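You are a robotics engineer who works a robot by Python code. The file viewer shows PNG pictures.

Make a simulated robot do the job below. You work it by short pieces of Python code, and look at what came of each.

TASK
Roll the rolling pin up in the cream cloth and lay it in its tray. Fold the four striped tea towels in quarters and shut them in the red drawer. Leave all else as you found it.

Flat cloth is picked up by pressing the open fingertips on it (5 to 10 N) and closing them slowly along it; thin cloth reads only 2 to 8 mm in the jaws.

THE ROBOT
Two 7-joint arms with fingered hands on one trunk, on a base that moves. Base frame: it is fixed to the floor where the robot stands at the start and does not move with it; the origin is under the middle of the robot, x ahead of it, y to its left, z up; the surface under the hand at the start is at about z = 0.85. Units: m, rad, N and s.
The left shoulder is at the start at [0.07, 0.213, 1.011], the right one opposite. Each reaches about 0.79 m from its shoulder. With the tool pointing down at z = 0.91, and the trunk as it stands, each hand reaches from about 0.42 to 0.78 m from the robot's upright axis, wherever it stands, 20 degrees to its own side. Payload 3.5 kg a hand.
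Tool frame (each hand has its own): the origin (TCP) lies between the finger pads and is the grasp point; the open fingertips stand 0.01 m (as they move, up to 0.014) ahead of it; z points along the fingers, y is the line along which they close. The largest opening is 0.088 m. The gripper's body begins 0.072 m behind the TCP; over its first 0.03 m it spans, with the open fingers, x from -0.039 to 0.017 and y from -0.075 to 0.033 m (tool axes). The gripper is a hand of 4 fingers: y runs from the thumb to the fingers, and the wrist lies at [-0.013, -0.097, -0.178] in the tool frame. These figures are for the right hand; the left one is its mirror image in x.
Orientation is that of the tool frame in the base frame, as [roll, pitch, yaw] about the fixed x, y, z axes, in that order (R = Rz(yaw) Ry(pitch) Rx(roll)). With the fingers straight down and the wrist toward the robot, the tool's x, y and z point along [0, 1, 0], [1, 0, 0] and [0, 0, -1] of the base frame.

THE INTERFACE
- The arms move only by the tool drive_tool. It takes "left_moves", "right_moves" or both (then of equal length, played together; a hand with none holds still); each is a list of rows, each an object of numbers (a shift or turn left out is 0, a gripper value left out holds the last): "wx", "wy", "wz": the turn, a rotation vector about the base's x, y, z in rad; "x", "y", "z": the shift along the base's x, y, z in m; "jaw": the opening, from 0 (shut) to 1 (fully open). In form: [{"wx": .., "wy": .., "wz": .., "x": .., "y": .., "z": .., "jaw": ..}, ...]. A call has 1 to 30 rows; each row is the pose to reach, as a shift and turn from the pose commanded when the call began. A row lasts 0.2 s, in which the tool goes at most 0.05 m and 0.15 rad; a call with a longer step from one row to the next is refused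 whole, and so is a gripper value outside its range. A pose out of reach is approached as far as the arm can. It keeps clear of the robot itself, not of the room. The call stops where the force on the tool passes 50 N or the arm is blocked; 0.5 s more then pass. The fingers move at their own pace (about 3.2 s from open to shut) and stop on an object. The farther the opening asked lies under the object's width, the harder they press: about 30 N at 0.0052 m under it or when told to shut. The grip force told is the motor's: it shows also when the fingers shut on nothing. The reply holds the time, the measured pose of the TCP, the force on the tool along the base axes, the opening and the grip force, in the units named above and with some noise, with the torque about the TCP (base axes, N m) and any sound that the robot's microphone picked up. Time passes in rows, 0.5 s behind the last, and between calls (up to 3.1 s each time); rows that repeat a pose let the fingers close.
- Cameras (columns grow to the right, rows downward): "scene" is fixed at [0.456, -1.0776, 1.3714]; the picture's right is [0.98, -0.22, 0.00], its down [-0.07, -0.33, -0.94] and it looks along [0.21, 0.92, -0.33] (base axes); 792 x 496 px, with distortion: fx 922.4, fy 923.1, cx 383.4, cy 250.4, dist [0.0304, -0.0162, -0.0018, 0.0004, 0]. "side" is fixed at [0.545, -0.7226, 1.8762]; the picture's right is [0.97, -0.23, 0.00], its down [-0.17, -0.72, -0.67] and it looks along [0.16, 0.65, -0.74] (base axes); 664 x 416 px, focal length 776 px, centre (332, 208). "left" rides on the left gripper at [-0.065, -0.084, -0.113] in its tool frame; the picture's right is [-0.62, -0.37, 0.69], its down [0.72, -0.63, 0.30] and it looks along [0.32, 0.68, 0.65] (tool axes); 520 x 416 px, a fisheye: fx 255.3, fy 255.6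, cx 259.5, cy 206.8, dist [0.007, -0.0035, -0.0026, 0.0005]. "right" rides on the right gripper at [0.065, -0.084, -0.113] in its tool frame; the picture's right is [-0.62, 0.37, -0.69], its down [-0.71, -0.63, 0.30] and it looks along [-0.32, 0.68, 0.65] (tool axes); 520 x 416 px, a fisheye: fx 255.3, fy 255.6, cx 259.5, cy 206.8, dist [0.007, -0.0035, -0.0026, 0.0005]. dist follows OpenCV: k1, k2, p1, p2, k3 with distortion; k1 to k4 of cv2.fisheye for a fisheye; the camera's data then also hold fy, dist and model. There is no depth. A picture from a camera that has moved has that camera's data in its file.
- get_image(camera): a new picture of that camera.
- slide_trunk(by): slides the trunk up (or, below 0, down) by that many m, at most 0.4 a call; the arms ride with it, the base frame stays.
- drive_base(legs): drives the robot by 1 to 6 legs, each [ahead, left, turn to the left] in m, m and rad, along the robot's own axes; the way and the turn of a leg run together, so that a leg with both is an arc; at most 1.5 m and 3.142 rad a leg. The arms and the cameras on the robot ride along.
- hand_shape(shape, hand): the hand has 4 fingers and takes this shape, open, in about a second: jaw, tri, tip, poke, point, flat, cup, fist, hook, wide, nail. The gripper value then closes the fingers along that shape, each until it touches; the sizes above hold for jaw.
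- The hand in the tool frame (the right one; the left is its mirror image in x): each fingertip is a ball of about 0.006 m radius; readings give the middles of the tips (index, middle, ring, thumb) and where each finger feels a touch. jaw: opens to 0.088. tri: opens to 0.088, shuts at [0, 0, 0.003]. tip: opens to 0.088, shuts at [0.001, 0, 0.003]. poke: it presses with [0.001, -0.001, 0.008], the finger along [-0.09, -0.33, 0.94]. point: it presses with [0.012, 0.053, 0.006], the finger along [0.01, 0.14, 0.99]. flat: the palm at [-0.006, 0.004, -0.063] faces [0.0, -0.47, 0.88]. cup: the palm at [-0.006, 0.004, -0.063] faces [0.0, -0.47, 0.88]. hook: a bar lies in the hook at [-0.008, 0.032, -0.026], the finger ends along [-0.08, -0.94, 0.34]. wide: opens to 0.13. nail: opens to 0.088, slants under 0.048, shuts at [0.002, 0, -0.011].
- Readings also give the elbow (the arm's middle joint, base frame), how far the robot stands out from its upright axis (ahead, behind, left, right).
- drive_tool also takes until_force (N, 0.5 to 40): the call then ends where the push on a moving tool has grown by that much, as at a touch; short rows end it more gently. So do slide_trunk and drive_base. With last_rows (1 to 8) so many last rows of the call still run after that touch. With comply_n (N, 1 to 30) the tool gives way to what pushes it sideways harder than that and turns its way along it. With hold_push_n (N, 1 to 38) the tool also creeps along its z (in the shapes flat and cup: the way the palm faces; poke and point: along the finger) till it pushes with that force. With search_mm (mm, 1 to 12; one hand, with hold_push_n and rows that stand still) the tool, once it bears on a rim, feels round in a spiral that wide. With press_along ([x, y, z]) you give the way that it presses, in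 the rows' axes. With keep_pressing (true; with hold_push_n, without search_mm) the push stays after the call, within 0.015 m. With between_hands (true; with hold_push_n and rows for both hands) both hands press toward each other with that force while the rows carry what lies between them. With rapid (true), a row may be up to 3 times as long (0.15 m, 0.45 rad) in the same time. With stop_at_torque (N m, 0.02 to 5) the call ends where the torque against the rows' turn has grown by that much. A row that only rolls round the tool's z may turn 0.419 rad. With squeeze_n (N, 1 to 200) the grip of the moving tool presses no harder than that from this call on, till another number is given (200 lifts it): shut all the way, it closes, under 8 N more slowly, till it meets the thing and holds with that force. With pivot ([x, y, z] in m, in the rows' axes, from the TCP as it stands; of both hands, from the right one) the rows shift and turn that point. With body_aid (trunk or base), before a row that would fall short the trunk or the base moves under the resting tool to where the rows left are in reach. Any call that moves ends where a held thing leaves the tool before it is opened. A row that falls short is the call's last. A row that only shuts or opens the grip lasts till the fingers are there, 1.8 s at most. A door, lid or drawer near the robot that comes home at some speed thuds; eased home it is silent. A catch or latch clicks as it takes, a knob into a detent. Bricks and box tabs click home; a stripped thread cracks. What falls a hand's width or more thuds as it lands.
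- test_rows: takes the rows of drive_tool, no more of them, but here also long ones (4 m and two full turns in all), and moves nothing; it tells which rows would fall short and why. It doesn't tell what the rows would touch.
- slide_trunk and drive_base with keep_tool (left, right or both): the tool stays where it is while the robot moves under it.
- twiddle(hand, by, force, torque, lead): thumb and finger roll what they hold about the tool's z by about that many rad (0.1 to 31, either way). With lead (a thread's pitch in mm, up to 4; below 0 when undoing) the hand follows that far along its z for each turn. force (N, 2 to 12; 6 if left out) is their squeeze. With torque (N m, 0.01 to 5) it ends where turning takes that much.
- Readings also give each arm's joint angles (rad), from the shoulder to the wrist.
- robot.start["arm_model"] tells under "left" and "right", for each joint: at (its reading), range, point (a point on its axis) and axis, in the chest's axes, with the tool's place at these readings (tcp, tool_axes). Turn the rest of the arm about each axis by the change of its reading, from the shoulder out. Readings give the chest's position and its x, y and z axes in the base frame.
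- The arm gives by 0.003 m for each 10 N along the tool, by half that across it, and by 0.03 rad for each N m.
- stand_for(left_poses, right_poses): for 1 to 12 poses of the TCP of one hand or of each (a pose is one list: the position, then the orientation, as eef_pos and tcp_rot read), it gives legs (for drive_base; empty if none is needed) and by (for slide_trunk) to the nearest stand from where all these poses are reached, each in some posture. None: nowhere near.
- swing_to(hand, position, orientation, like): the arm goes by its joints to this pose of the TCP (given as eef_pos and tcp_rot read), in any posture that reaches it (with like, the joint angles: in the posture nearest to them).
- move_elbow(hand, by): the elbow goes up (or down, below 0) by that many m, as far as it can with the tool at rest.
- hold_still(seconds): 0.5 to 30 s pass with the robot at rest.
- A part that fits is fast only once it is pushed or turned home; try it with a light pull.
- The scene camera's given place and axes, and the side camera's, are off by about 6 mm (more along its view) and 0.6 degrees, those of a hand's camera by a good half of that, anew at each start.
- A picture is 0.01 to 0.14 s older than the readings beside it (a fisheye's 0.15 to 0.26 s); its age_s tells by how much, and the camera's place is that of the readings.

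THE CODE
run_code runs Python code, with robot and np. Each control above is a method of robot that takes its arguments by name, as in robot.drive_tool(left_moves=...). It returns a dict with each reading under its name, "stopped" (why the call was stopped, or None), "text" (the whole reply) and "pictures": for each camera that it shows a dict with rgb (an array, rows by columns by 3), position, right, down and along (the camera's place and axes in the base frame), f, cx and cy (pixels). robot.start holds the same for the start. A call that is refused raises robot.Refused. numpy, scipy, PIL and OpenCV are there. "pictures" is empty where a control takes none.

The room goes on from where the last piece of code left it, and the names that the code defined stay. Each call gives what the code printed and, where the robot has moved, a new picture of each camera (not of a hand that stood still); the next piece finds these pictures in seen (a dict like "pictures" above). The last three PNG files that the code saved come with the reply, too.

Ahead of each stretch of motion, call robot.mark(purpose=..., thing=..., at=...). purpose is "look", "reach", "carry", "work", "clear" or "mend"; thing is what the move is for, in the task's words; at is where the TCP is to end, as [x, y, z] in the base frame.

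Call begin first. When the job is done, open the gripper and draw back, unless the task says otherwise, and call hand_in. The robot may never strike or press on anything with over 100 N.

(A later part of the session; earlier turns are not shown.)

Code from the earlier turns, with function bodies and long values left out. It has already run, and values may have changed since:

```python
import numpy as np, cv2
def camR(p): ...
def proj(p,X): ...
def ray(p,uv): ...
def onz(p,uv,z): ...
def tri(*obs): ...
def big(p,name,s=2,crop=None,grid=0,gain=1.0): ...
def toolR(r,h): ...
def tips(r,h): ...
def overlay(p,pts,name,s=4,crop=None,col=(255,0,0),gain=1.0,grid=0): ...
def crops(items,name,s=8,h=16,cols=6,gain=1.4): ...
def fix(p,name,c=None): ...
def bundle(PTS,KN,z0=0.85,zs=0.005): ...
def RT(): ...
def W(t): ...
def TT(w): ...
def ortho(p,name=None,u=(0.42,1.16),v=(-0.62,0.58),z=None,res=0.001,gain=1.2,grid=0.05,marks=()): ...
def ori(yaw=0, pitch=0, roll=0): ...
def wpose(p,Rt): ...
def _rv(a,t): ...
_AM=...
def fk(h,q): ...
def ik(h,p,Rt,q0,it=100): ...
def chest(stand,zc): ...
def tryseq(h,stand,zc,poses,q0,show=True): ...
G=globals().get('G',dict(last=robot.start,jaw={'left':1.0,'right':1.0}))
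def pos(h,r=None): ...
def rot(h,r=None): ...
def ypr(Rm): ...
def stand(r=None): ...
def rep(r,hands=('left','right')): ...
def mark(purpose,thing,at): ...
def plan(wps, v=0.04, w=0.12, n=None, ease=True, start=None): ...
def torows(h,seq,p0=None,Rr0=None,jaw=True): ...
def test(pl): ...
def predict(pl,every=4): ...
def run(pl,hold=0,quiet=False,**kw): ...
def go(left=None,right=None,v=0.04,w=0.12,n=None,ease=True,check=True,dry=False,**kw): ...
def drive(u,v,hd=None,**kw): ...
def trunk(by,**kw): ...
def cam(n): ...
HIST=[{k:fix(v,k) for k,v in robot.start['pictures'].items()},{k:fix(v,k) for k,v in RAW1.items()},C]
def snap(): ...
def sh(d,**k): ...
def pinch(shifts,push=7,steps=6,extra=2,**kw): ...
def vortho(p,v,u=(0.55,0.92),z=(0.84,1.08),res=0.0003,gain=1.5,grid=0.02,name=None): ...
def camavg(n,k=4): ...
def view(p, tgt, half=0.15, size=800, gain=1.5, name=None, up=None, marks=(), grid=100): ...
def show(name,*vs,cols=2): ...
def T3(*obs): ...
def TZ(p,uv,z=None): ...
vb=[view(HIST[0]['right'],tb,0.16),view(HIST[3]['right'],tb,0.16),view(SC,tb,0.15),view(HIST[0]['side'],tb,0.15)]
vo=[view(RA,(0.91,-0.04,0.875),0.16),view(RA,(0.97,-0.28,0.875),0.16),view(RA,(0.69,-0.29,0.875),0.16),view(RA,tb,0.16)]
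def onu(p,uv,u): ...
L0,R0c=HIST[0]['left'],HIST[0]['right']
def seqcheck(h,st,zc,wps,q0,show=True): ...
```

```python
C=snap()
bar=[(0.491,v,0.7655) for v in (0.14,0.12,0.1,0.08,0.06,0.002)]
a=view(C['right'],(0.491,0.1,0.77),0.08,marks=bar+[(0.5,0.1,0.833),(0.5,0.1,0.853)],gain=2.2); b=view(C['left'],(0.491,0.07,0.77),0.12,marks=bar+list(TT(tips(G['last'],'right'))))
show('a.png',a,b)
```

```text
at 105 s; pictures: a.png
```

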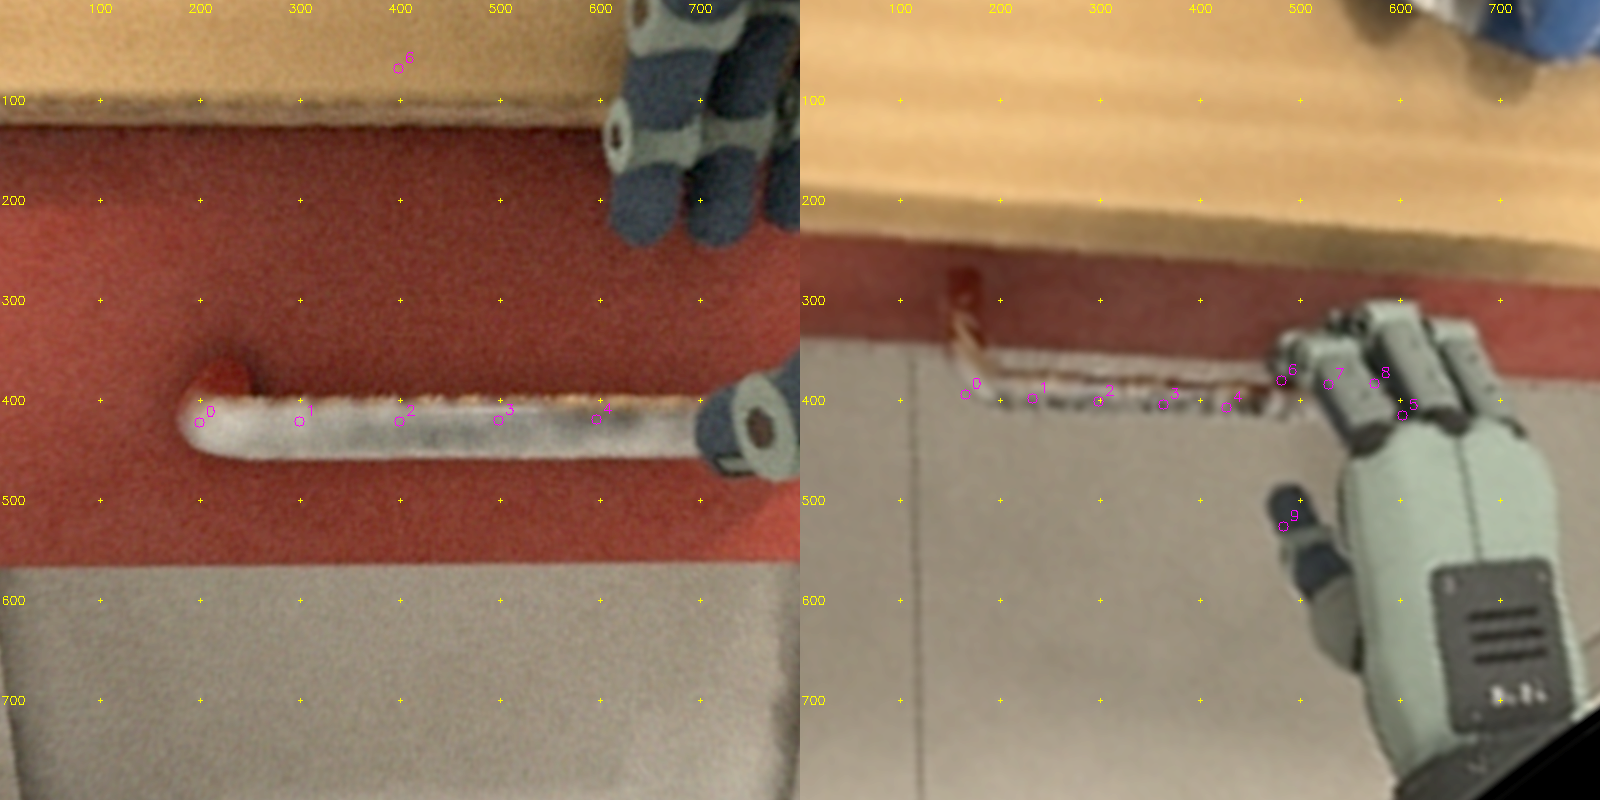

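```python
mark('reach','red drawer',(0.497,0.055,0.758))
r=go(right=[((0.473,0.054,0.769),ori(4,46)),((0.497,0.055,0.758),ori(3,46))],v=[0.015,0.012],quiet=True)
r=robot.drive_tool(right_moves=[dict(jaw=0.0)],squeeze_n=20); G['jaw']['right']=0.0; rep(r,['right']); print(r['right_fingertips'])
def barpose(u,pitch,yaw=3,off=-0.009):
    Rm=ori(yaw,pitch); return (np.array([u,0.055,0.764])-Rm@np.array([0,0,off]),Rm)
print(barpose(0.493,46)[0])
pl=go(right=[barpose(0.43,46),barpose(0.33,32),barpose(0.193,12)],v=[0.015,0.025,0.025],dry=True)
```

```text
t=109.0 stopped: None | stand [-0.163  0.119 12.001] zc 1.202
   * left_mean force : [-0.15, -0.42, -0.01]
   * right_mean force : [-0.28, 1.11, -0.25]
   * right_touch : [[0.0078, 0.0046, -0.0126], None, None, [0.0013, -0.0059, -0.0095]]
   * right joints allow a turn about the tool's z of : [2.443, -4.887]
   right [0.4983 0.0536 0.7575] ypr [ 3.4 45.9 -0.2] w 0.0 g 20.1 F [ 2.2  0.1 -0.5] elb [ 0.21 -0.08  1.06] q [ 1.17  0.24  0.45  1.02 -0.54  1.19 -0.87]
[[0.006, 0.0033, 0.0048], [-0.0091, 0.0017, 0.0009], [-0.0234, -0.0004, 0.0006], [0.0012, -0.0041, 0.0015]]
[0.49946519 0.05533883 0.75774807]
15 rows ['every row is in reach']
  predict right max err 0.0002 elbow max v -0.061 end [ 0.23 -0.07  1.11] q [ 1.33  0.19  0.26  2.12 -0.81  1.67 -1.02]
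at 109 s; pictures: scene, right, side
```

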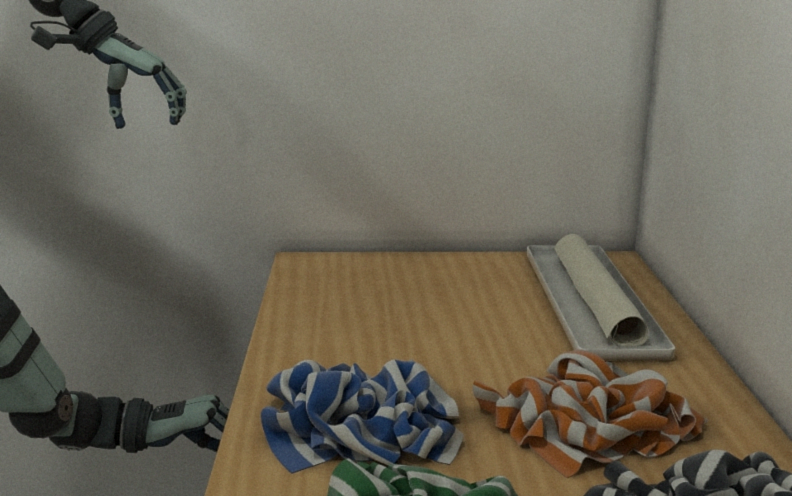

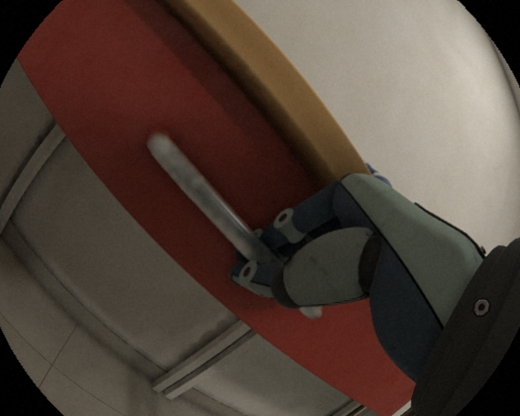

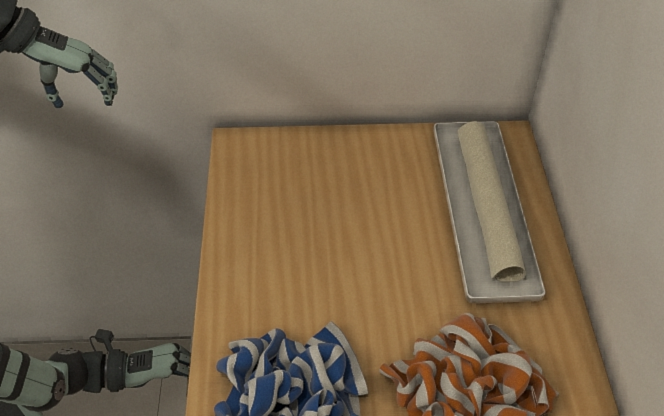

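```python
def barpose(u,pitch,yaw=3,off=-0.013):
    Rm=ori(yaw,pitch); return (np.array([u,0.0535,0.7665])-Rm@np.array([0,0,off]),Rm)
print(barpose(0.489,46)[0])
mark('work','red drawer',barpose(0.29,30)[0])
r=go(right=[barpose(0.47,46),barpose(0.41,45),barpose(0.29,30)],v=[0.007,0.018,0.022])
print(r['right_fingertips'])
```

```text
[0.4983386  0.05398942 0.75746944]
t=112.0 stopped: None | stand [-0.163  0.119 12.001] zc 1.203
   * right_touch : [[0.0052, 0.0066, -0.0122], None, [-0.0253, 0.0013, -0.0097], [0.001, -0.0036, -0.0063]]
   * right joints allow a turn about the tool's z of : [3.142, -0.698]
   right [0.2995 0.0543 0.7533] ypr [ 2.9 30.3 -0.2] w 0.0 g 19.4 F [ 7.6  1.2 -3.9] elb [ 0.23 -0.04  1.11] q [ 1.34  0.08  0.13  1.81 -0.83  1.7  -0.91]
[[0.0051, 0.0026, 0.0038], [-0.0079, -0.0013, 0.0017], [-0.0224, -0.0016, -0.0007], [0.0008, -0.0025, 0.0009]]
at 112 s; pictures: scene, right, side
```

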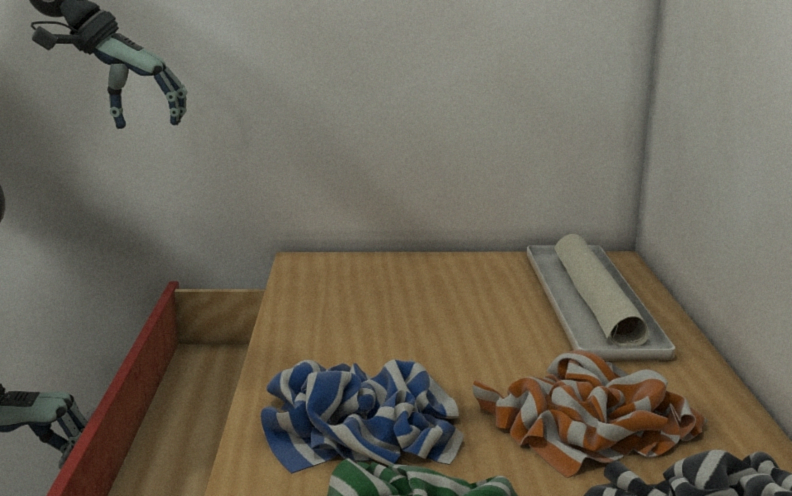

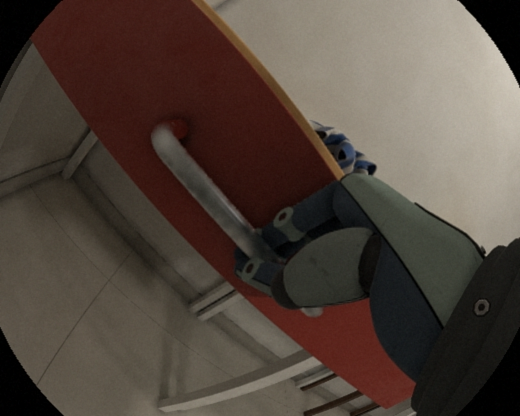

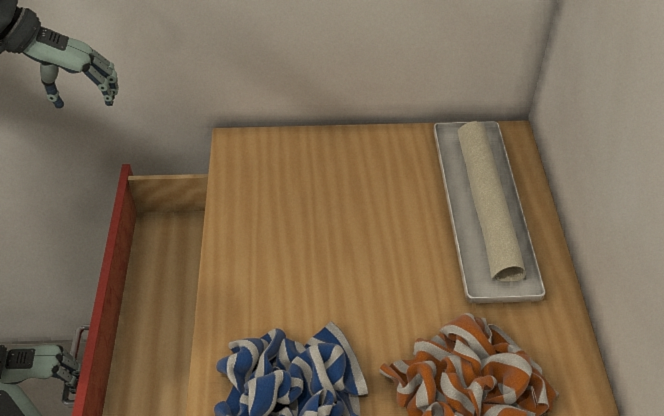

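```python
mark('work','red drawer',barpose(0.19,25)[0])
pl=go(right=[barpose(0.192,24)],v=0.012,dry=True)
r=go(right=[barpose(0.192,24)],v=0.012,ease=False,until_force=14)
```

```text
10 rows ['every row is in reach']
  predict right max err 0.0001 elbow max v 0.013 end [0.21 0.01 1.09] q [ 1.28 -0.11  0.05  2.03 -0.82  1.92 -0.74]
t=116.5 stopped: None | stand [-0.163  0.119 12.001] zc 1.202
   * right_touch : [[0.0052, 0.0052, -0.0115], None, [-0.0246, 0.0018, -0.0088], [0.0011, -0.005, -0.0074]]
   * right joints allow a turn about the tool's z of : [0.349, -0.349]
   right [0.1971 0.0547 0.7528] ypr [ 3.  24.1  0.2] w 0.0 g 19.5 F [ 7.3  1.3 -7.2] elb [0.21 0.02 1.09] q [ 1.28 -0.13  0.04  2.02 -0.84  1.93 -0.74]
at 117 s; pictures: scene, right, side
```

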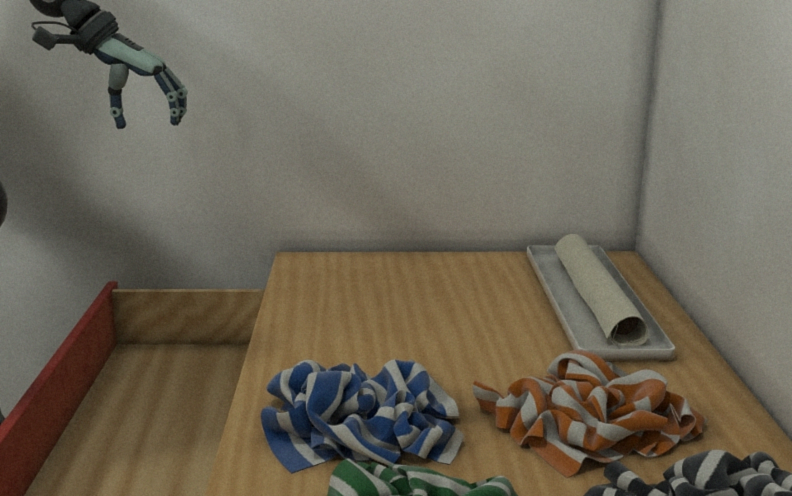

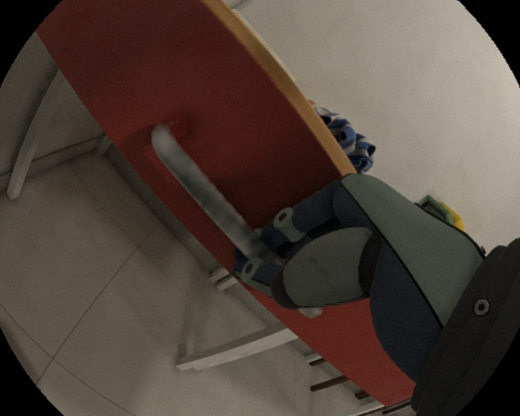

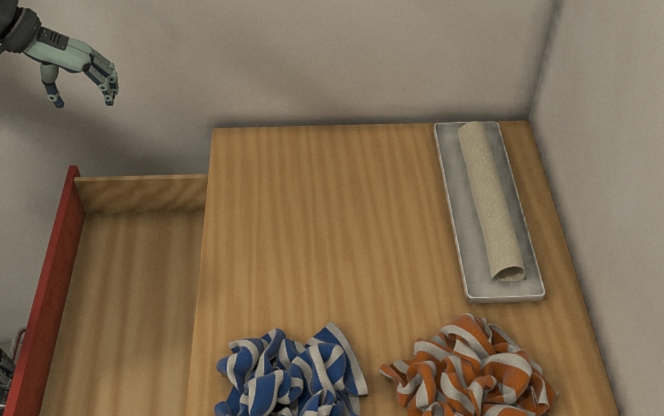

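```python
C=snap()
print('floor corner',T3((C['scene'],(115,343)),(C['side'],(85,213))))
print('side wall top',T3((C['scene'],(113,290)),(C['side'],(74,177.5))))
print('panel top',T3((C['scene'],(108,282)),(C['side'],(69,166))))
pl=go(right=[((0.18,0.054,0.80),ori(3,22),0.28),((0.19,0.03,0.90),ori(-5,15,20),0.4),((0.29,-0.03,1.04),ori(-35,0,70),0.6)],dry=True)
```

```text
floor corner (array([0.2423, 0.4332, 0.7296]), [0.0014, 0.0014])
side wall top (array([0.2427, 0.4426, 0.8202]), [0.0007, 0.0007])
panel top (array([0.2282, 0.4706, 0.8233]), [0.0, 0.0])
14 rows ['right hand would fall short: row 4, 5, 6, 7, 8, 9, 10, 11, 12, 13, 14 (row 4: joint 4 at its end (1 is at the shoulder); short by 0.024 m and 0.07 rad; the last pose is in reach with the trunk moved by -0.3 m; with body_aid the robot looks for a place from which the rows are in reach)']
  predict right max err 0.0771 elbow max v 0.080 end [0.21 0.07 1.26] q [ 1.87 -0.36 -0.54  2.47  0.29  1.93  2.26]
at 117 s; pictures: scene, side
```

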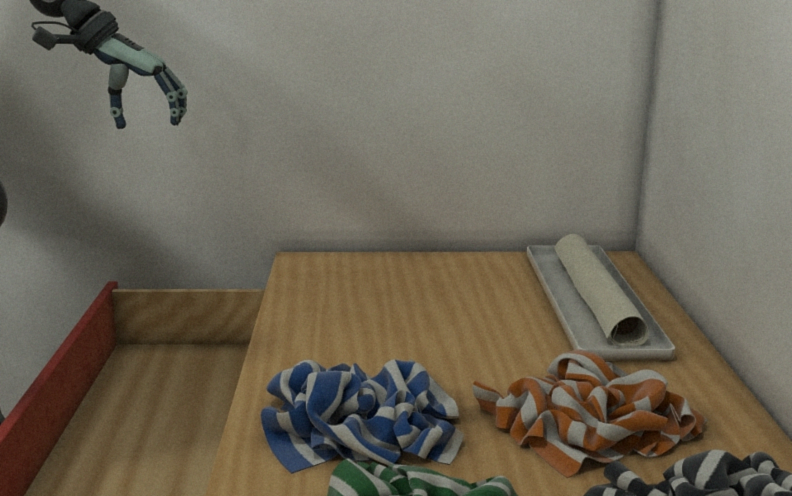

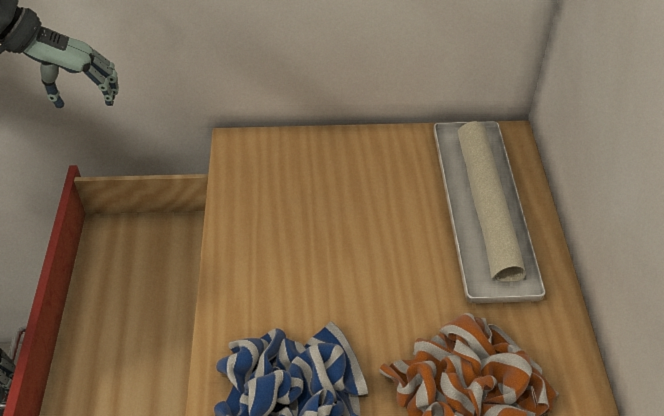

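```python
lib11 = r'''
def sols(h,st,zc,p,Rt,n=40,top=5,show=True,seed=0):
    pc,Rc=chest(st,zc); rg=_AM[h]['rg']; rs=np.random.RandomState(seed); out=[]
    for i in range(n):
        q0=np.array([rs.uniform(0,2.8),rs.uniform(-0.2,1.6),rs.uniform(-0.5,2.0),rs.uniform(0.8,2.3),rs.uniform(-1,1.2),rs.uniform(-1,1.5),rs.uniform(-2,2)])
        q,e,pts=ik(h,Rc.T@(np.array(p)-pc),Rc.T@Rt,q0,120)
        if e<1e-3: out.append((float(np.minimum(q-rg[:,0],rg[:,1]-q).min()),q,Rc@pts[3]+pc))
    out.sort(key=lambda a:-a[0]); keep=[]
    for o in out:
        if all(np.abs(o[1]-k[1]).max()>0.45 for k in keep): keep.append(o)
    if show:
        print(h,np.round(p,2),ypr(Rt).round(0))
        for m,q,el in keep[:top]: print('    m %.2f'%m,q.round(2),'elbow',el.round(2))
    return keep
def seqcheck(h,st,zc,wps,q0,show=True):
    pc,Rc=chest(st,zc); q=np.array(q0); x,Rm,_,_=fk(h,q)
    pl=plan({h:wps},start={h:(Rc@x+pc,Rc@Rm,1.0)})[h]; me=0; mv=-9; mm=9; rg=_AM[h]['rg']; wj=-1
    for p,Rm,j in pl:
        q,e,pts=ik(h,Rc.T@(p-pc),Rc.T@Rm,q,40); el=Rc@pts[3]+pc; me=max(me,e); mv=max(mv,el[1])
        m=np.minimum(q-rg[:,0],rg[:,1]-q)
        if m.min()<mm: mm=m.min(); wj=m.argmin()+1
    if show: print('  ',h,st,zc,'err %.4f margin %.2f (j%d) elbow max v %.2f'%(me,mm,wj,mv),'end q',q.round(2),el.round(2))
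    return q,me,mm
'''
open('lib.py','a').write(lib11); exec(lib11)
st=(0.13,0.12,11.6); zc=1.2
for p,Rt in [((0.6,-0.02,1.03),ori(-35,0,70)),((0.72,0.17,1.05),ori(-30,0,90)),((0.55,0.03,1.25),ori(10,40)),((0.6,0.03,1.25),ori(10,10)),((0.88,0.03,1.0),ori(10,20)),((0.52,0.03,0.87),ori(10,25)),((0.70,0.22,0.862),ori(60,0))]:
    sols('right',st,zc,p,Rt,n=25,top=4)
for p,Rt in [((0.705,0.04,0.877),ori(-70,40)),((0.75,0.25,1.4),ori(-10,45)),((0.55,0.42,1.25),ori(0,40)),((0.88,0.42,1.0),ori(0,20)),((0.52,0.42,0.87),ori(0,25)),((0.54,0.22,0.862),ori(45,0))]:
    sols('left',st,zc,p,Rt,n=25,top=4)
```

```text
right [ 0.6  -0.02  1.03] [-35.   0.  70.]
right [0.72 0.17 1.05] [-30.  -0.  90.]
    m 0.59 [ 0.81  0.68  1.77  1.93 -0.8   0.71 -0.92] elbow [ 0.45 -0.2   1.03]
    m 0.46 [ 1.2   0.68  1.25  1.9  -1.01  0.83 -0.7 ] elbow [ 0.49 -0.19  1.1 ]
    m 0.30 [ 2.04 -0.11 -0.    1.93 -0.79  1.42  0.84] elbow [0.5  0.01 1.31]
    m 0.27 [ 1.53  0.55  0.77  1.88 -1.2   0.98 -0.47] elbow [ 0.52 -0.16  1.17]
right [0.55 0.03 1.25] [10. 40. -0.]
right [0.6  0.03 1.25] [10. 10. -0.]
    m 0.15 [ 2.82  0.72  1.13  2.12  1.3  -0.19 -0.2 ] elbow [ 0.36 -0.23  1.42]
right [0.88 0.03 1.  ] [10. 20. -0.]
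    m 0.97 [ 1.84  0.57  0.94  1.28  0.45  0.34 -0.83] elbow [ 0.52 -0.16  1.26]
    m 0.88 [ 1.59  0.67  1.44  1.26  0.59  0.47 -1.16] elbow [ 0.52 -0.18  1.2 ]
    m 0.79 [ 2.02  0.38  0.48  1.3   0.26  0.25 -0.49] elbow [ 0.52 -0.12  1.3 ]
    m 0.42 [ 2.09  0.02 -0.11  1.31 -0.09  0.21  0.03] elbow [ 0.51 -0.03  1.32]
right [0.52 0.03 0.87] [10. 25. -0.]
    m 0.06 [ 1.02  0.84  1.36  2.45  1.19  1.8  -0.23] elbow [ 0.46 -0.23  1.08]
    m 0.06 [ 1.41  0.7   0.85  2.46  0.77  1.79 -0.26] elbow [ 0.5  -0.2   1.14]
    m 0.05 [ 1.67  0.41  0.43  2.46  0.27  1.78 -0.3 ] elbow [ 0.53 -0.12  1.2 ]
    m 0.05 [ 1.77  0.05  0.1   2.46 -0.25  1.78 -0.34] elbow [ 0.53 -0.03  1.23]
right [0.7  0.22 0.86] [60. -0.  0.]
    m 0.76 [ 1.46  0.35  1.33  1.28  0.63  0.07 -1.51] elbow [ 0.53 -0.09  1.16]
    m 0.62 [ 1.72  0.22  0.79  1.33  0.26 -0.06 -1.13] elbow [ 0.53 -0.06  1.22]
    m 0.32 [ 1.89 -0.08  0.22  1.34 -0.24 -0.06 -0.67] elbow [0.51 0.01 1.27]
left [0.7  0.04 0.88] [-70.  40.  -0.]
    m 0.37 [ 1.12 -0.03  1.47  0.73  0.05 -0.58 -2.02] elbow [0.42 0.36 1.07]
    m 0.31 [ 1.21 -0.09  1.03  0.66 -0.41 -0.55 -1.54] elbow [0.43 0.35 1.08]
    m 0.15 [ 1.13 -0.25  0.59  0.26 -0.83 -0.5  -1.01] elbow [0.41 0.31 1.06]
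left [0.75 0.25 1.4 ] [-10.  45.  -0.]
    m 0.65 [ 2.27  0.36  1.55  1.33  0.81  0.3  -0.92] elbow [0.35 0.46 1.39]
    m 0.47 [ 2.02  0.33  2.02  1.28  1.    0.52 -1.2 ] elbow [0.39 0.46 1.34]
    m 0.39 [ 2.58  0.27  0.99  1.39  0.49  0.1  -0.56] elbow [0.31 0.43 1.44]
    m 0.16 [ 2.81  0.01  0.44  1.42  0.06  0.01 -0.14] elbow [0.27 0.36 1.47]
left [0.55 0.42 1.25] [ 0. 40.  0.]
    m 0.10 [ 1.85  1.18  2.17  2.42  1.36  0.45 -0.59] elbow [0.22 0.63 1.25]
    m 0.09 [ 2.26  1.23  1.67  2.42  1.17  0.43 -0.58] elbow [0.19 0.63 1.28]
    m 0.09 [ 2.78  1.19  1.04  2.43  0.95  0.42 -0.57] elbow [0.16 0.61 1.32]
left [0.88 0.42 1.  ] [ 0. 20.  0.]
    m 0.44 [ 1.68  0.03  0.37  0.48  0.05 -0.24 -0.43] elbow [0.44 0.4  1.21]
    m 0.38 [ 1.62  0.08  0.84  0.41  0.29 -0.21 -0.89] elbow [0.44 0.41 1.2 ]
    m 0.35 [ 1.68 -0.05 -0.13  0.45 -0.22 -0.22  0.07] elbow [0.45 0.39 1.2 ]
left [0.52 0.42 0.87] [ 0. 25.  0.]
    m 0.29 [ 1.58  0.99  0.4   2.23 -0.94  0.8  -1.93] elbow [0.27 0.61 1.18]
    m 0.28 [ 1.27  1.17  0.85  2.24 -0.73  0.76 -2.02] elbow [0.22 0.63 1.14]
    m 0.27 [ 0.83  1.24  1.4   2.24 -0.57  0.74 -2.09] elbow [0.18 0.62 1.11]
    m 0.04 [ 1.69 -0.12  0.01  2.19  1.43  1.65  1.39] elbow [0.45 0.37 1.21]
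left [0.54 0.22 0.86] [45. -0.  0.]
    m 0.10 [ 1.82 -0.3   0.9   1.76  1.36  0.22  1.06] elbow [0.44 0.29 1.25]
at 117 s; pictures: none, as the robot has not moved
```

```python
mark('clear','red drawer',(0.185,0.05,0.86))
r=robot.drive_tool(right_moves=[dict(jaw=0.26)],squeeze_n=200); G['jaw']['right']=0.26; rep(r,['right'])
r=go(right=[((0.184,0.054,0.785),ori(3,20)),((0.185,0.045,0.86),ori(3,8))],v=[0.015,0.035])
st=stand()
k=sols('right',st,1.2,(0.34,-0.01,1.04),ori(-15,0,60),n=30)
k=sols('right',(0.13,0.04,11.6),1.2,(0.74,0.10,1.05),ori(-25,0,90),n=25)
k=sols('left',(0.13,0.04,11.6),1.2,(0.705,0.04,0.877),ori(-70,40),n=25)
seqcheck('left',(0.13,0.04,11.6),1.2,[((0.68,0.13,0.93),ori(-70,40)),((0.705,0.04,0.877),ori(-70,40)),((0.72,0.10,1.1),ori(-40,30)),((0.77,0.17,1.40),ori(-10,40))],G['last']['left_joint angles'])
```

```text
t=119.8 stopped: None | stand [-0.163  0.119 12.001] zc 1.202
   * left_mean force : [0.05, -0.26, -0.17]
   * right_mean force : [-3.51, 1.06, -2.14]
   * right_touch : [None, [-0.0102, 0.0463, -0.0237], None, None]
   * right joints allow a turn about the tool's z of : [0.524, -0.524]
   right [0.1947 0.0539 0.7506] ypr [ 2.7 24.2  0.4] w 0.0238 g 0.1 F [-9.2 -1.7 -3. ] elb [0.21 0.02 1.09] q [ 1.27 -0.12  0.04  2.01 -0.84  1.92 -0.74]
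NOT RUN ['right hand would fall short: row 6 (row 6: joint 4 at its end (1 is at the shoulder); short by 0.009 m and 0.017 rad; the last pose is in reach with the trunk moved by 0.05 m; with body_aid the robot looks for a place from which the rows are in reach)']
Traceback (most recent call last):
  File "code58", line 4, in <module>
    r=go(right=[((0.184,0.054,0.785),ori(3,20)),((0.185,0.045,0.86),ori(3,8))],v=[0.015,0.035])
RuntimeError: short
at 120 s; pictures: scene, right, side
```

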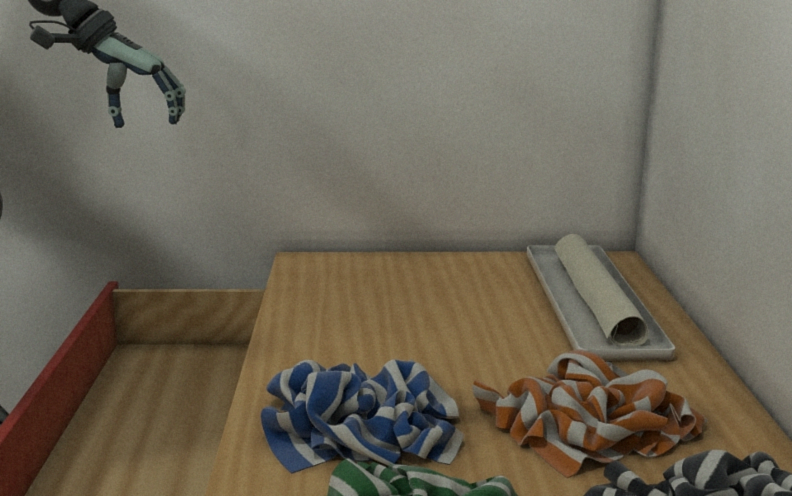

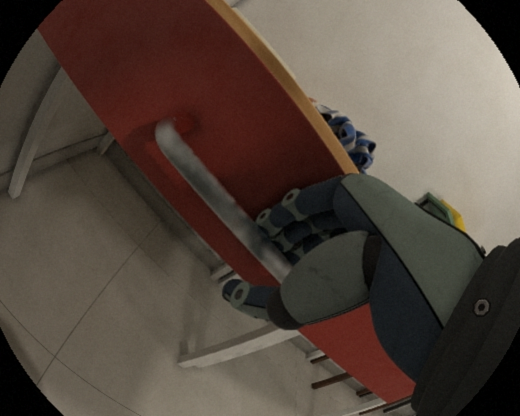

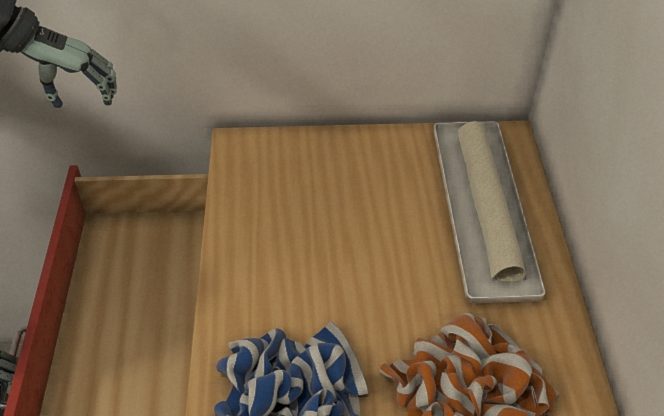

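```python
mark('clear','red drawer',(0.25,0.04,0.88))
r=go(right=[((0.184,0.054,0.772),ori(3,23)),((0.183,0.05,0.825),ori(3,8)),((0.205,0.045,0.855),ori(3,3)),((0.28,0.03,0.89),ori(3,3))],v=[0.012,0.025,0.025,0.035])
st=stand()
k=sols('right',st,1.2,(0.34,-0.01,1.04),ori(-15,0,60),n=30)
k=sols('right',(0.13,0.04,11.6),1.2,(0.74,0.10,1.05),ori(-25,0,90),n=25)
k=sols('left',(0.13,0.04,11.6),1.2,(0.705,0.04,0.877),ori(-70,40),n=25)
seqcheck('left',(0.13,0.04,11.6),1.2,[((0.68,0.13,0.93),ori(-70,40)),((0.705,0.04,0.877),ori(-70,40)),((0.72,0.10,1.1),ori(-40,30)),((0.77,0.17,1.40),ori(-10,40))],G['last']['left_joint angles'])
```

```text
t=122.3 stopped: None | stand [-0.163  0.119 12.001] zc 1.203
   * right joints allow a turn about the tool's z of : [0.0, 0.0]
   right [0.2796 0.029  0.8965] ypr [ 3.4  2.3 -0.3] w 0.0244 g 0.0 F [-0.6  0.4 -0.7] elb [ 0.17 -0.23  1.08] q [ 0.99  0.82  1.33  2.34 -1.46  1.72 -2.77]
right [ 0.34 -0.01  1.04] [-15.  -0.  60.]
    m 0.17 [ 2.34  0.4  -0.58  2.33 -1.29  0.48 -0.17] elbow [ 0.18 -0.16  1.37]
    m 0.16 [ 2.61  0.86 -0.34  2.35 -0.69  0.42 -0.25] elbow [ 0.11 -0.28  1.35]
    m 0.16 [ 2.42  1.65  0.49  2.36  0.24  0.4  -0.4 ] elbow [ 0.02 -0.36  1.18]
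    m 0.16 [ 1.86  1.61  1.01  2.36  0.18  0.39 -0.39] elbow [ 0.02 -0.36  1.19]
    m 0.16 [ 1.04  1.61  1.81  2.36  0.14  0.39 -0.38] elbow [ 0.03 -0.36  1.2 ]
right [0.74 0.1  1.05] [-25.  -0.  90.]
    m 0.69 [ 1.15  0.72  1.4   1.82 -0.74  0.69 -0.54] elbow [ 0.49 -0.28  1.1 ]
    m 0.57 [ 1.47  0.64  0.95  1.8  -0.89  0.8  -0.32] elbow [ 0.51 -0.26  1.16]
    m 0.57 [ 0.72  0.65  2.    1.84 -0.5   0.58 -0.82] elbow [ 0.44 -0.27  1.02]
    m 0.41 [ 1.78  0.38  0.42  1.78 -1.06  1.    0.03] elbow [ 0.53 -0.19  1.23]
    m 0.31 [ 2.   -0.09 -0.06  1.8  -0.92  1.28  0.77] elbow [ 0.51 -0.07  1.3 ]
left [0.7  0.04 0.88] [-70.  40.  -0.]
    m 0.57 [ 1.13  0.17  1.5   0.86  0.1  -0.65 -2.06] elbow [0.41 0.34 1.07]
    m 0.53 [ 1.23  0.13  1.11  0.82 -0.37 -0.63 -1.65] elbow [0.42 0.33 1.09]
    m 0.39 [ 1.25 -0.01  0.63  0.57 -0.88 -0.49 -1.12] elbow [0.42 0.3  1.09]
    m 0.04 [ 1.21 -0.23 -1.    0.07 -1.03  0.77  0.05] elbow [0.42 0.28 1.08]
   left (0.13, 0.04, 11.6) 1.2 err 0.0002 margin 0.29 (j1) elbow max v 0.42 end q [ 2.63  0.11  0.75  1.21  0.34 -0.13 -0.41] [0.31 0.31 1.45]
at 122 s; pictures: scene, right, side
```

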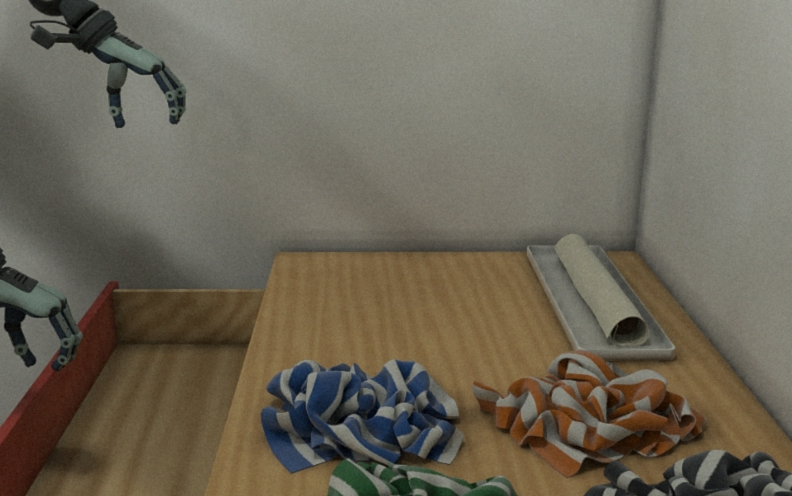

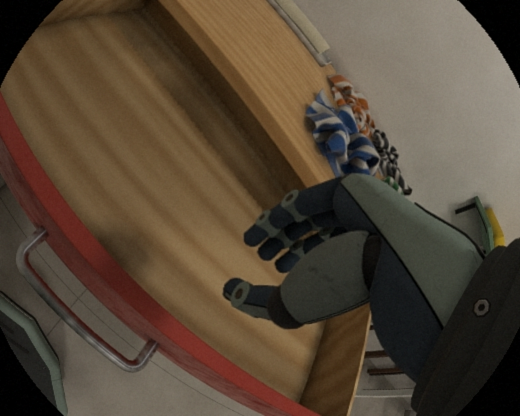

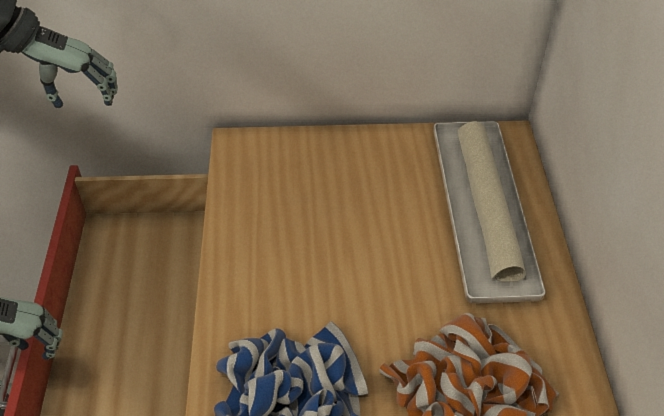

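```python
pl=go(right=[((0.33,0.0,0.98),ori(-10,0,45),0.4),((0.36,-0.01,1.04),ori(-15,0,70),0.6)],dry=True)
```

```text
12 rows ['right hand would fall short: row 3, 4, 5, 6, 7, 8, 9, 10, 11, 12 (row 3: joint 3, 7 at its end (1 is at the shoulder); short by 0.013 m and 0.105 rad; another posture of the arm reaches the last pose; with body_aid the robot looks for a place from which the rows are in reach)']
  predict right max err 0.1406 elbow max v -0.111 end [ 0.07 -0.11  0.93] q [ 0.31  0.26  2.53  2.47 -1.43  1.39 -2.96]
at 122 s; pictures: scene, side
```

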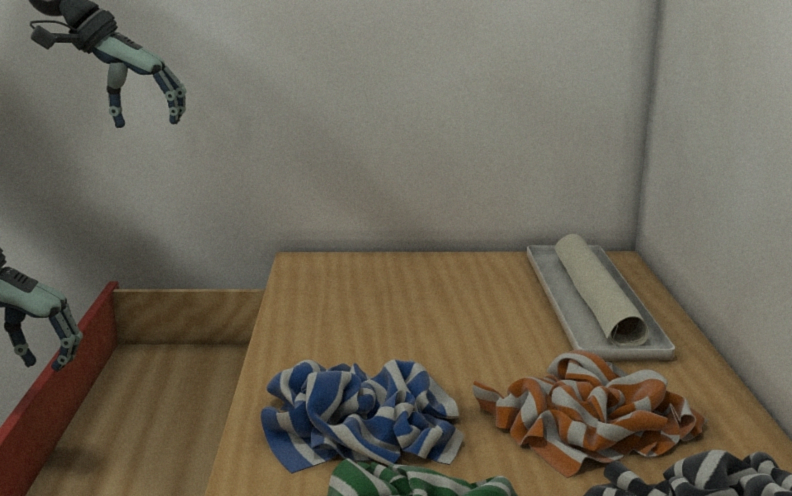

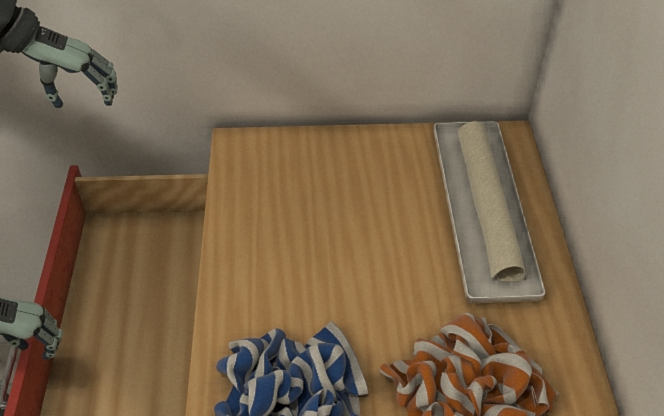

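```python
def jpath(h,q1,n=8):
    r=G['last']; pc=TT(r['chest position']); Rc=RT().T@np.array(r['chest axes']).T; q0=np.array(r[h+'_joint angles'])
    for s in np.linspace(0,1,n):
        x,Rm,pts,_=fk(h,q0+(np.array(q1)-q0)*s); p=Rc@x+pc; Rm=Rc@Rm
        cam_=p+Rm@np.array([0.065 if h=='right' else -0.065,-0.084,-0.113])
        print('  %.2f'%s,p.round(3),'wrist',(Rc@pts[5]+pc).round(2),'cam',cam_.round(2),'elb',(Rc@pts[3]+pc).round(2))
def iknow(h,p,Rt,q0):
    r=G['last']; pc=TT(r['chest position']); Rc=RT().T@np.array(r['chest axes']).T
    q,e,pts=ik(h,Rc.T@(np.array(p)-pc),Rc.T@Rt,q0,200); return q,e
qg,e=iknow('right',(0.36,-0.01,1.04),ori(-15,0,70),[1.3,1.3,1.3,2.3,0,0.5,-0.4]); print(qg.round(2),e)
jpath('right',qg)
```

```text
[ 1.33  1.56  1.34  2.26 -0.16  0.28 -0.45] 1.2238415998725407e-05
  0.00 [0.278 0.03  0.898] wrist [0.17 0.01 1.07] cam [0.19 0.09 1.01] elb [ 0.17 -0.23  1.08]
  0.14 [0.332 0.016 0.935] wrist [ 0.19 -0.    1.08] cam [0.22 0.08 1.03] elb [ 0.16 -0.26  1.1 ]
  0.29 [0.369 0.01  0.973] wrist [ 0.2  -0.02  1.08] cam [0.25 0.06 1.05] elb [ 0.15 -0.28  1.12]
  0.43 [0.39  0.01  1.007] wrist [ 0.21 -0.04  1.08] cam [0.26 0.05 1.08] elb [ 0.13 -0.3   1.13]
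  0.57 [0.397 0.011 1.031] wrist [ 0.22 -0.06  1.08] cam [0.26 0.03 1.1 ] elb [ 0.11 -0.32  1.15]
  0.71 [0.393 0.01  1.043] wrist [ 0.22 -0.09  1.08] cam [0.26 0.   1.11] elb [ 0.09 -0.33  1.17]
  0.86 [0.379 0.004 1.045] wrist [ 0.22 -0.12  1.09] cam [ 0.25 -0.03  1.13] elb [ 0.07 -0.35  1.18]
  1.00 [ 0.36 -0.01  1.04] wrist [ 0.22 -0.15  1.09] cam [ 0.26 -0.07  1.14] elb [ 0.04 -0.36  1.19]
at 122 s; pictures: none, as the robot has not moved
```

```python
def swing(h,p,Rt,like=None):
    wp=wpose(p,Rt); kw={} if like is None else dict(like=[float(a) for a in like])
    return rep(robot.swing_to(hand=h,position=wp[:3],orientation=wp[3:],**kw),[h])
mark('reach','blue striped tea towel',(0.65,-0.09,1.04))
swing('right',(0.36,-0.01,1.04),ori(-15,0,70),qg)
drive(0.125,0.04,11.6)
mark('reach','blue striped tea towel',(0.69,0.115,0.895))
r=go(left=[((0.66,0.17,0.99),ori(-45,28),0.5),((0.685,0.115,0.893),ori(-70,40),0.4)],v=[0.04,0.025],w=0.13)
```

```text
t=125.3 stopped: None | stand [-0.163  0.119 12.001] zc 1.202
   right [ 0.36   -0.0102  1.0406] ypr [-15.1  -0.2  70. ] w 0.0244 g 0.0 F [-0.9  0.5  0.4] elb [ 0.04 -0.36  1.19] q [ 1.37  1.57  1.31  2.27 -0.15  0.29 -0.44]
t=127.9 stopped: None | stand [ 0.127  0.038 11.715] zc 1.202
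   left [0.6479 0.2128 1.1302] ypr [-0.1  4.7  0.3] w 0.0611 g 0.0 F [-0.2 -0.4 -0.3] elb [0.3  0.3  1.46] q [ 2.7   0.09  0.51  1.88  0.37 -0.13 -0.07]
   right [ 0.6501 -0.0942  1.0399] ypr [-15.6  -0.2  69.9] w 0.0244 g 0.1 F [-1.1 -0.   0.2] elb [ 0.32 -0.44  1.19] q [ 1.37  1.57  1.31  2.27 -0.15  0.29 -0.45]
t=130.9 stopped: None | stand [ 0.127  0.038 11.715] zc 1.202
   * left joints allow a turn about the tool's z of : [0.698, -3.142]
   left [0.6843 0.1151 0.8926] ypr [-69.8  40.2  -0.1] w 0.0353 g 0.0 F [-0.4 -0.1  0. ] elb [0.42 0.36 1.13] q [ 1.41  0.22  0.56  0.91 -0.96 -0.46 -1.22]
at 131 s; pictures: scene, right, left, side
```

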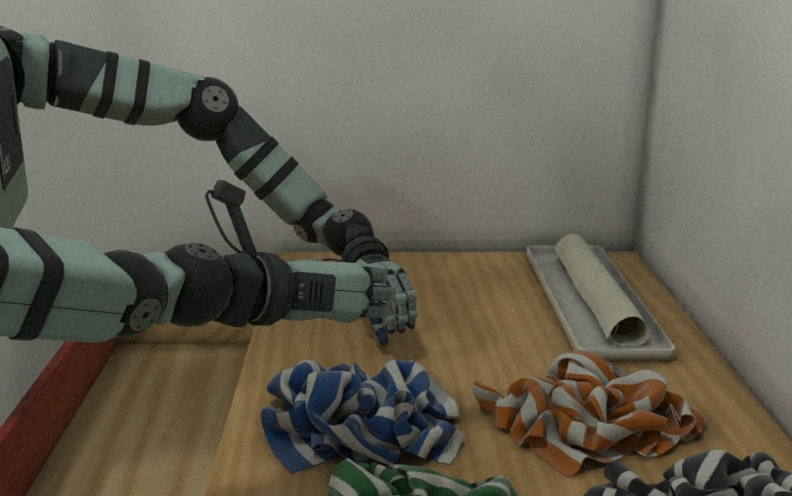

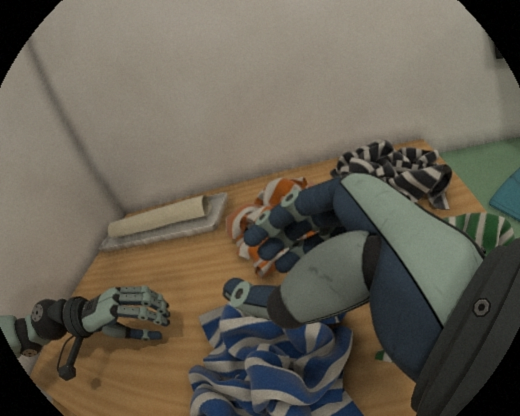

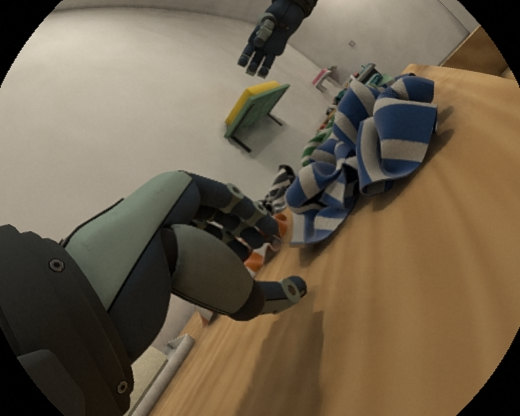

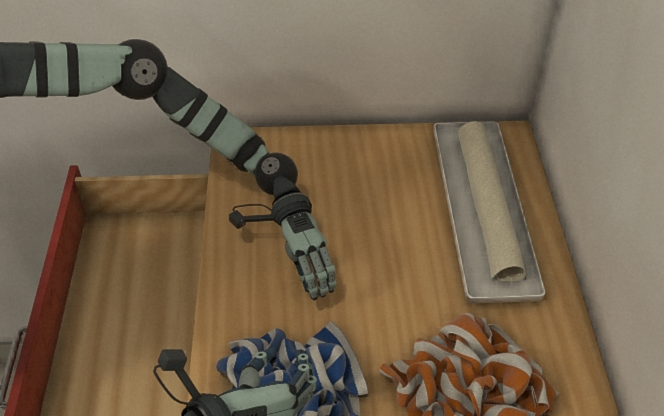

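```python
LC=camavg('left'); SD=camavg('side'); RC=camavg('right')
tg=(0.70,0.05,0.875); mk=[(0.7106,0.065,0.879)]+list(TT(tips(G['last'],'left')))
v3=[view(LC,tg,0.07,marks=mk),view(SD,tg,0.07,marks=mk),view(RC,tg,0.07,marks=mk),view(HIST[1]['right'],tg,0.07,marks=mk)]
show('a.png',*v3)
```

```text
at 131 s; pictures: a.png
```

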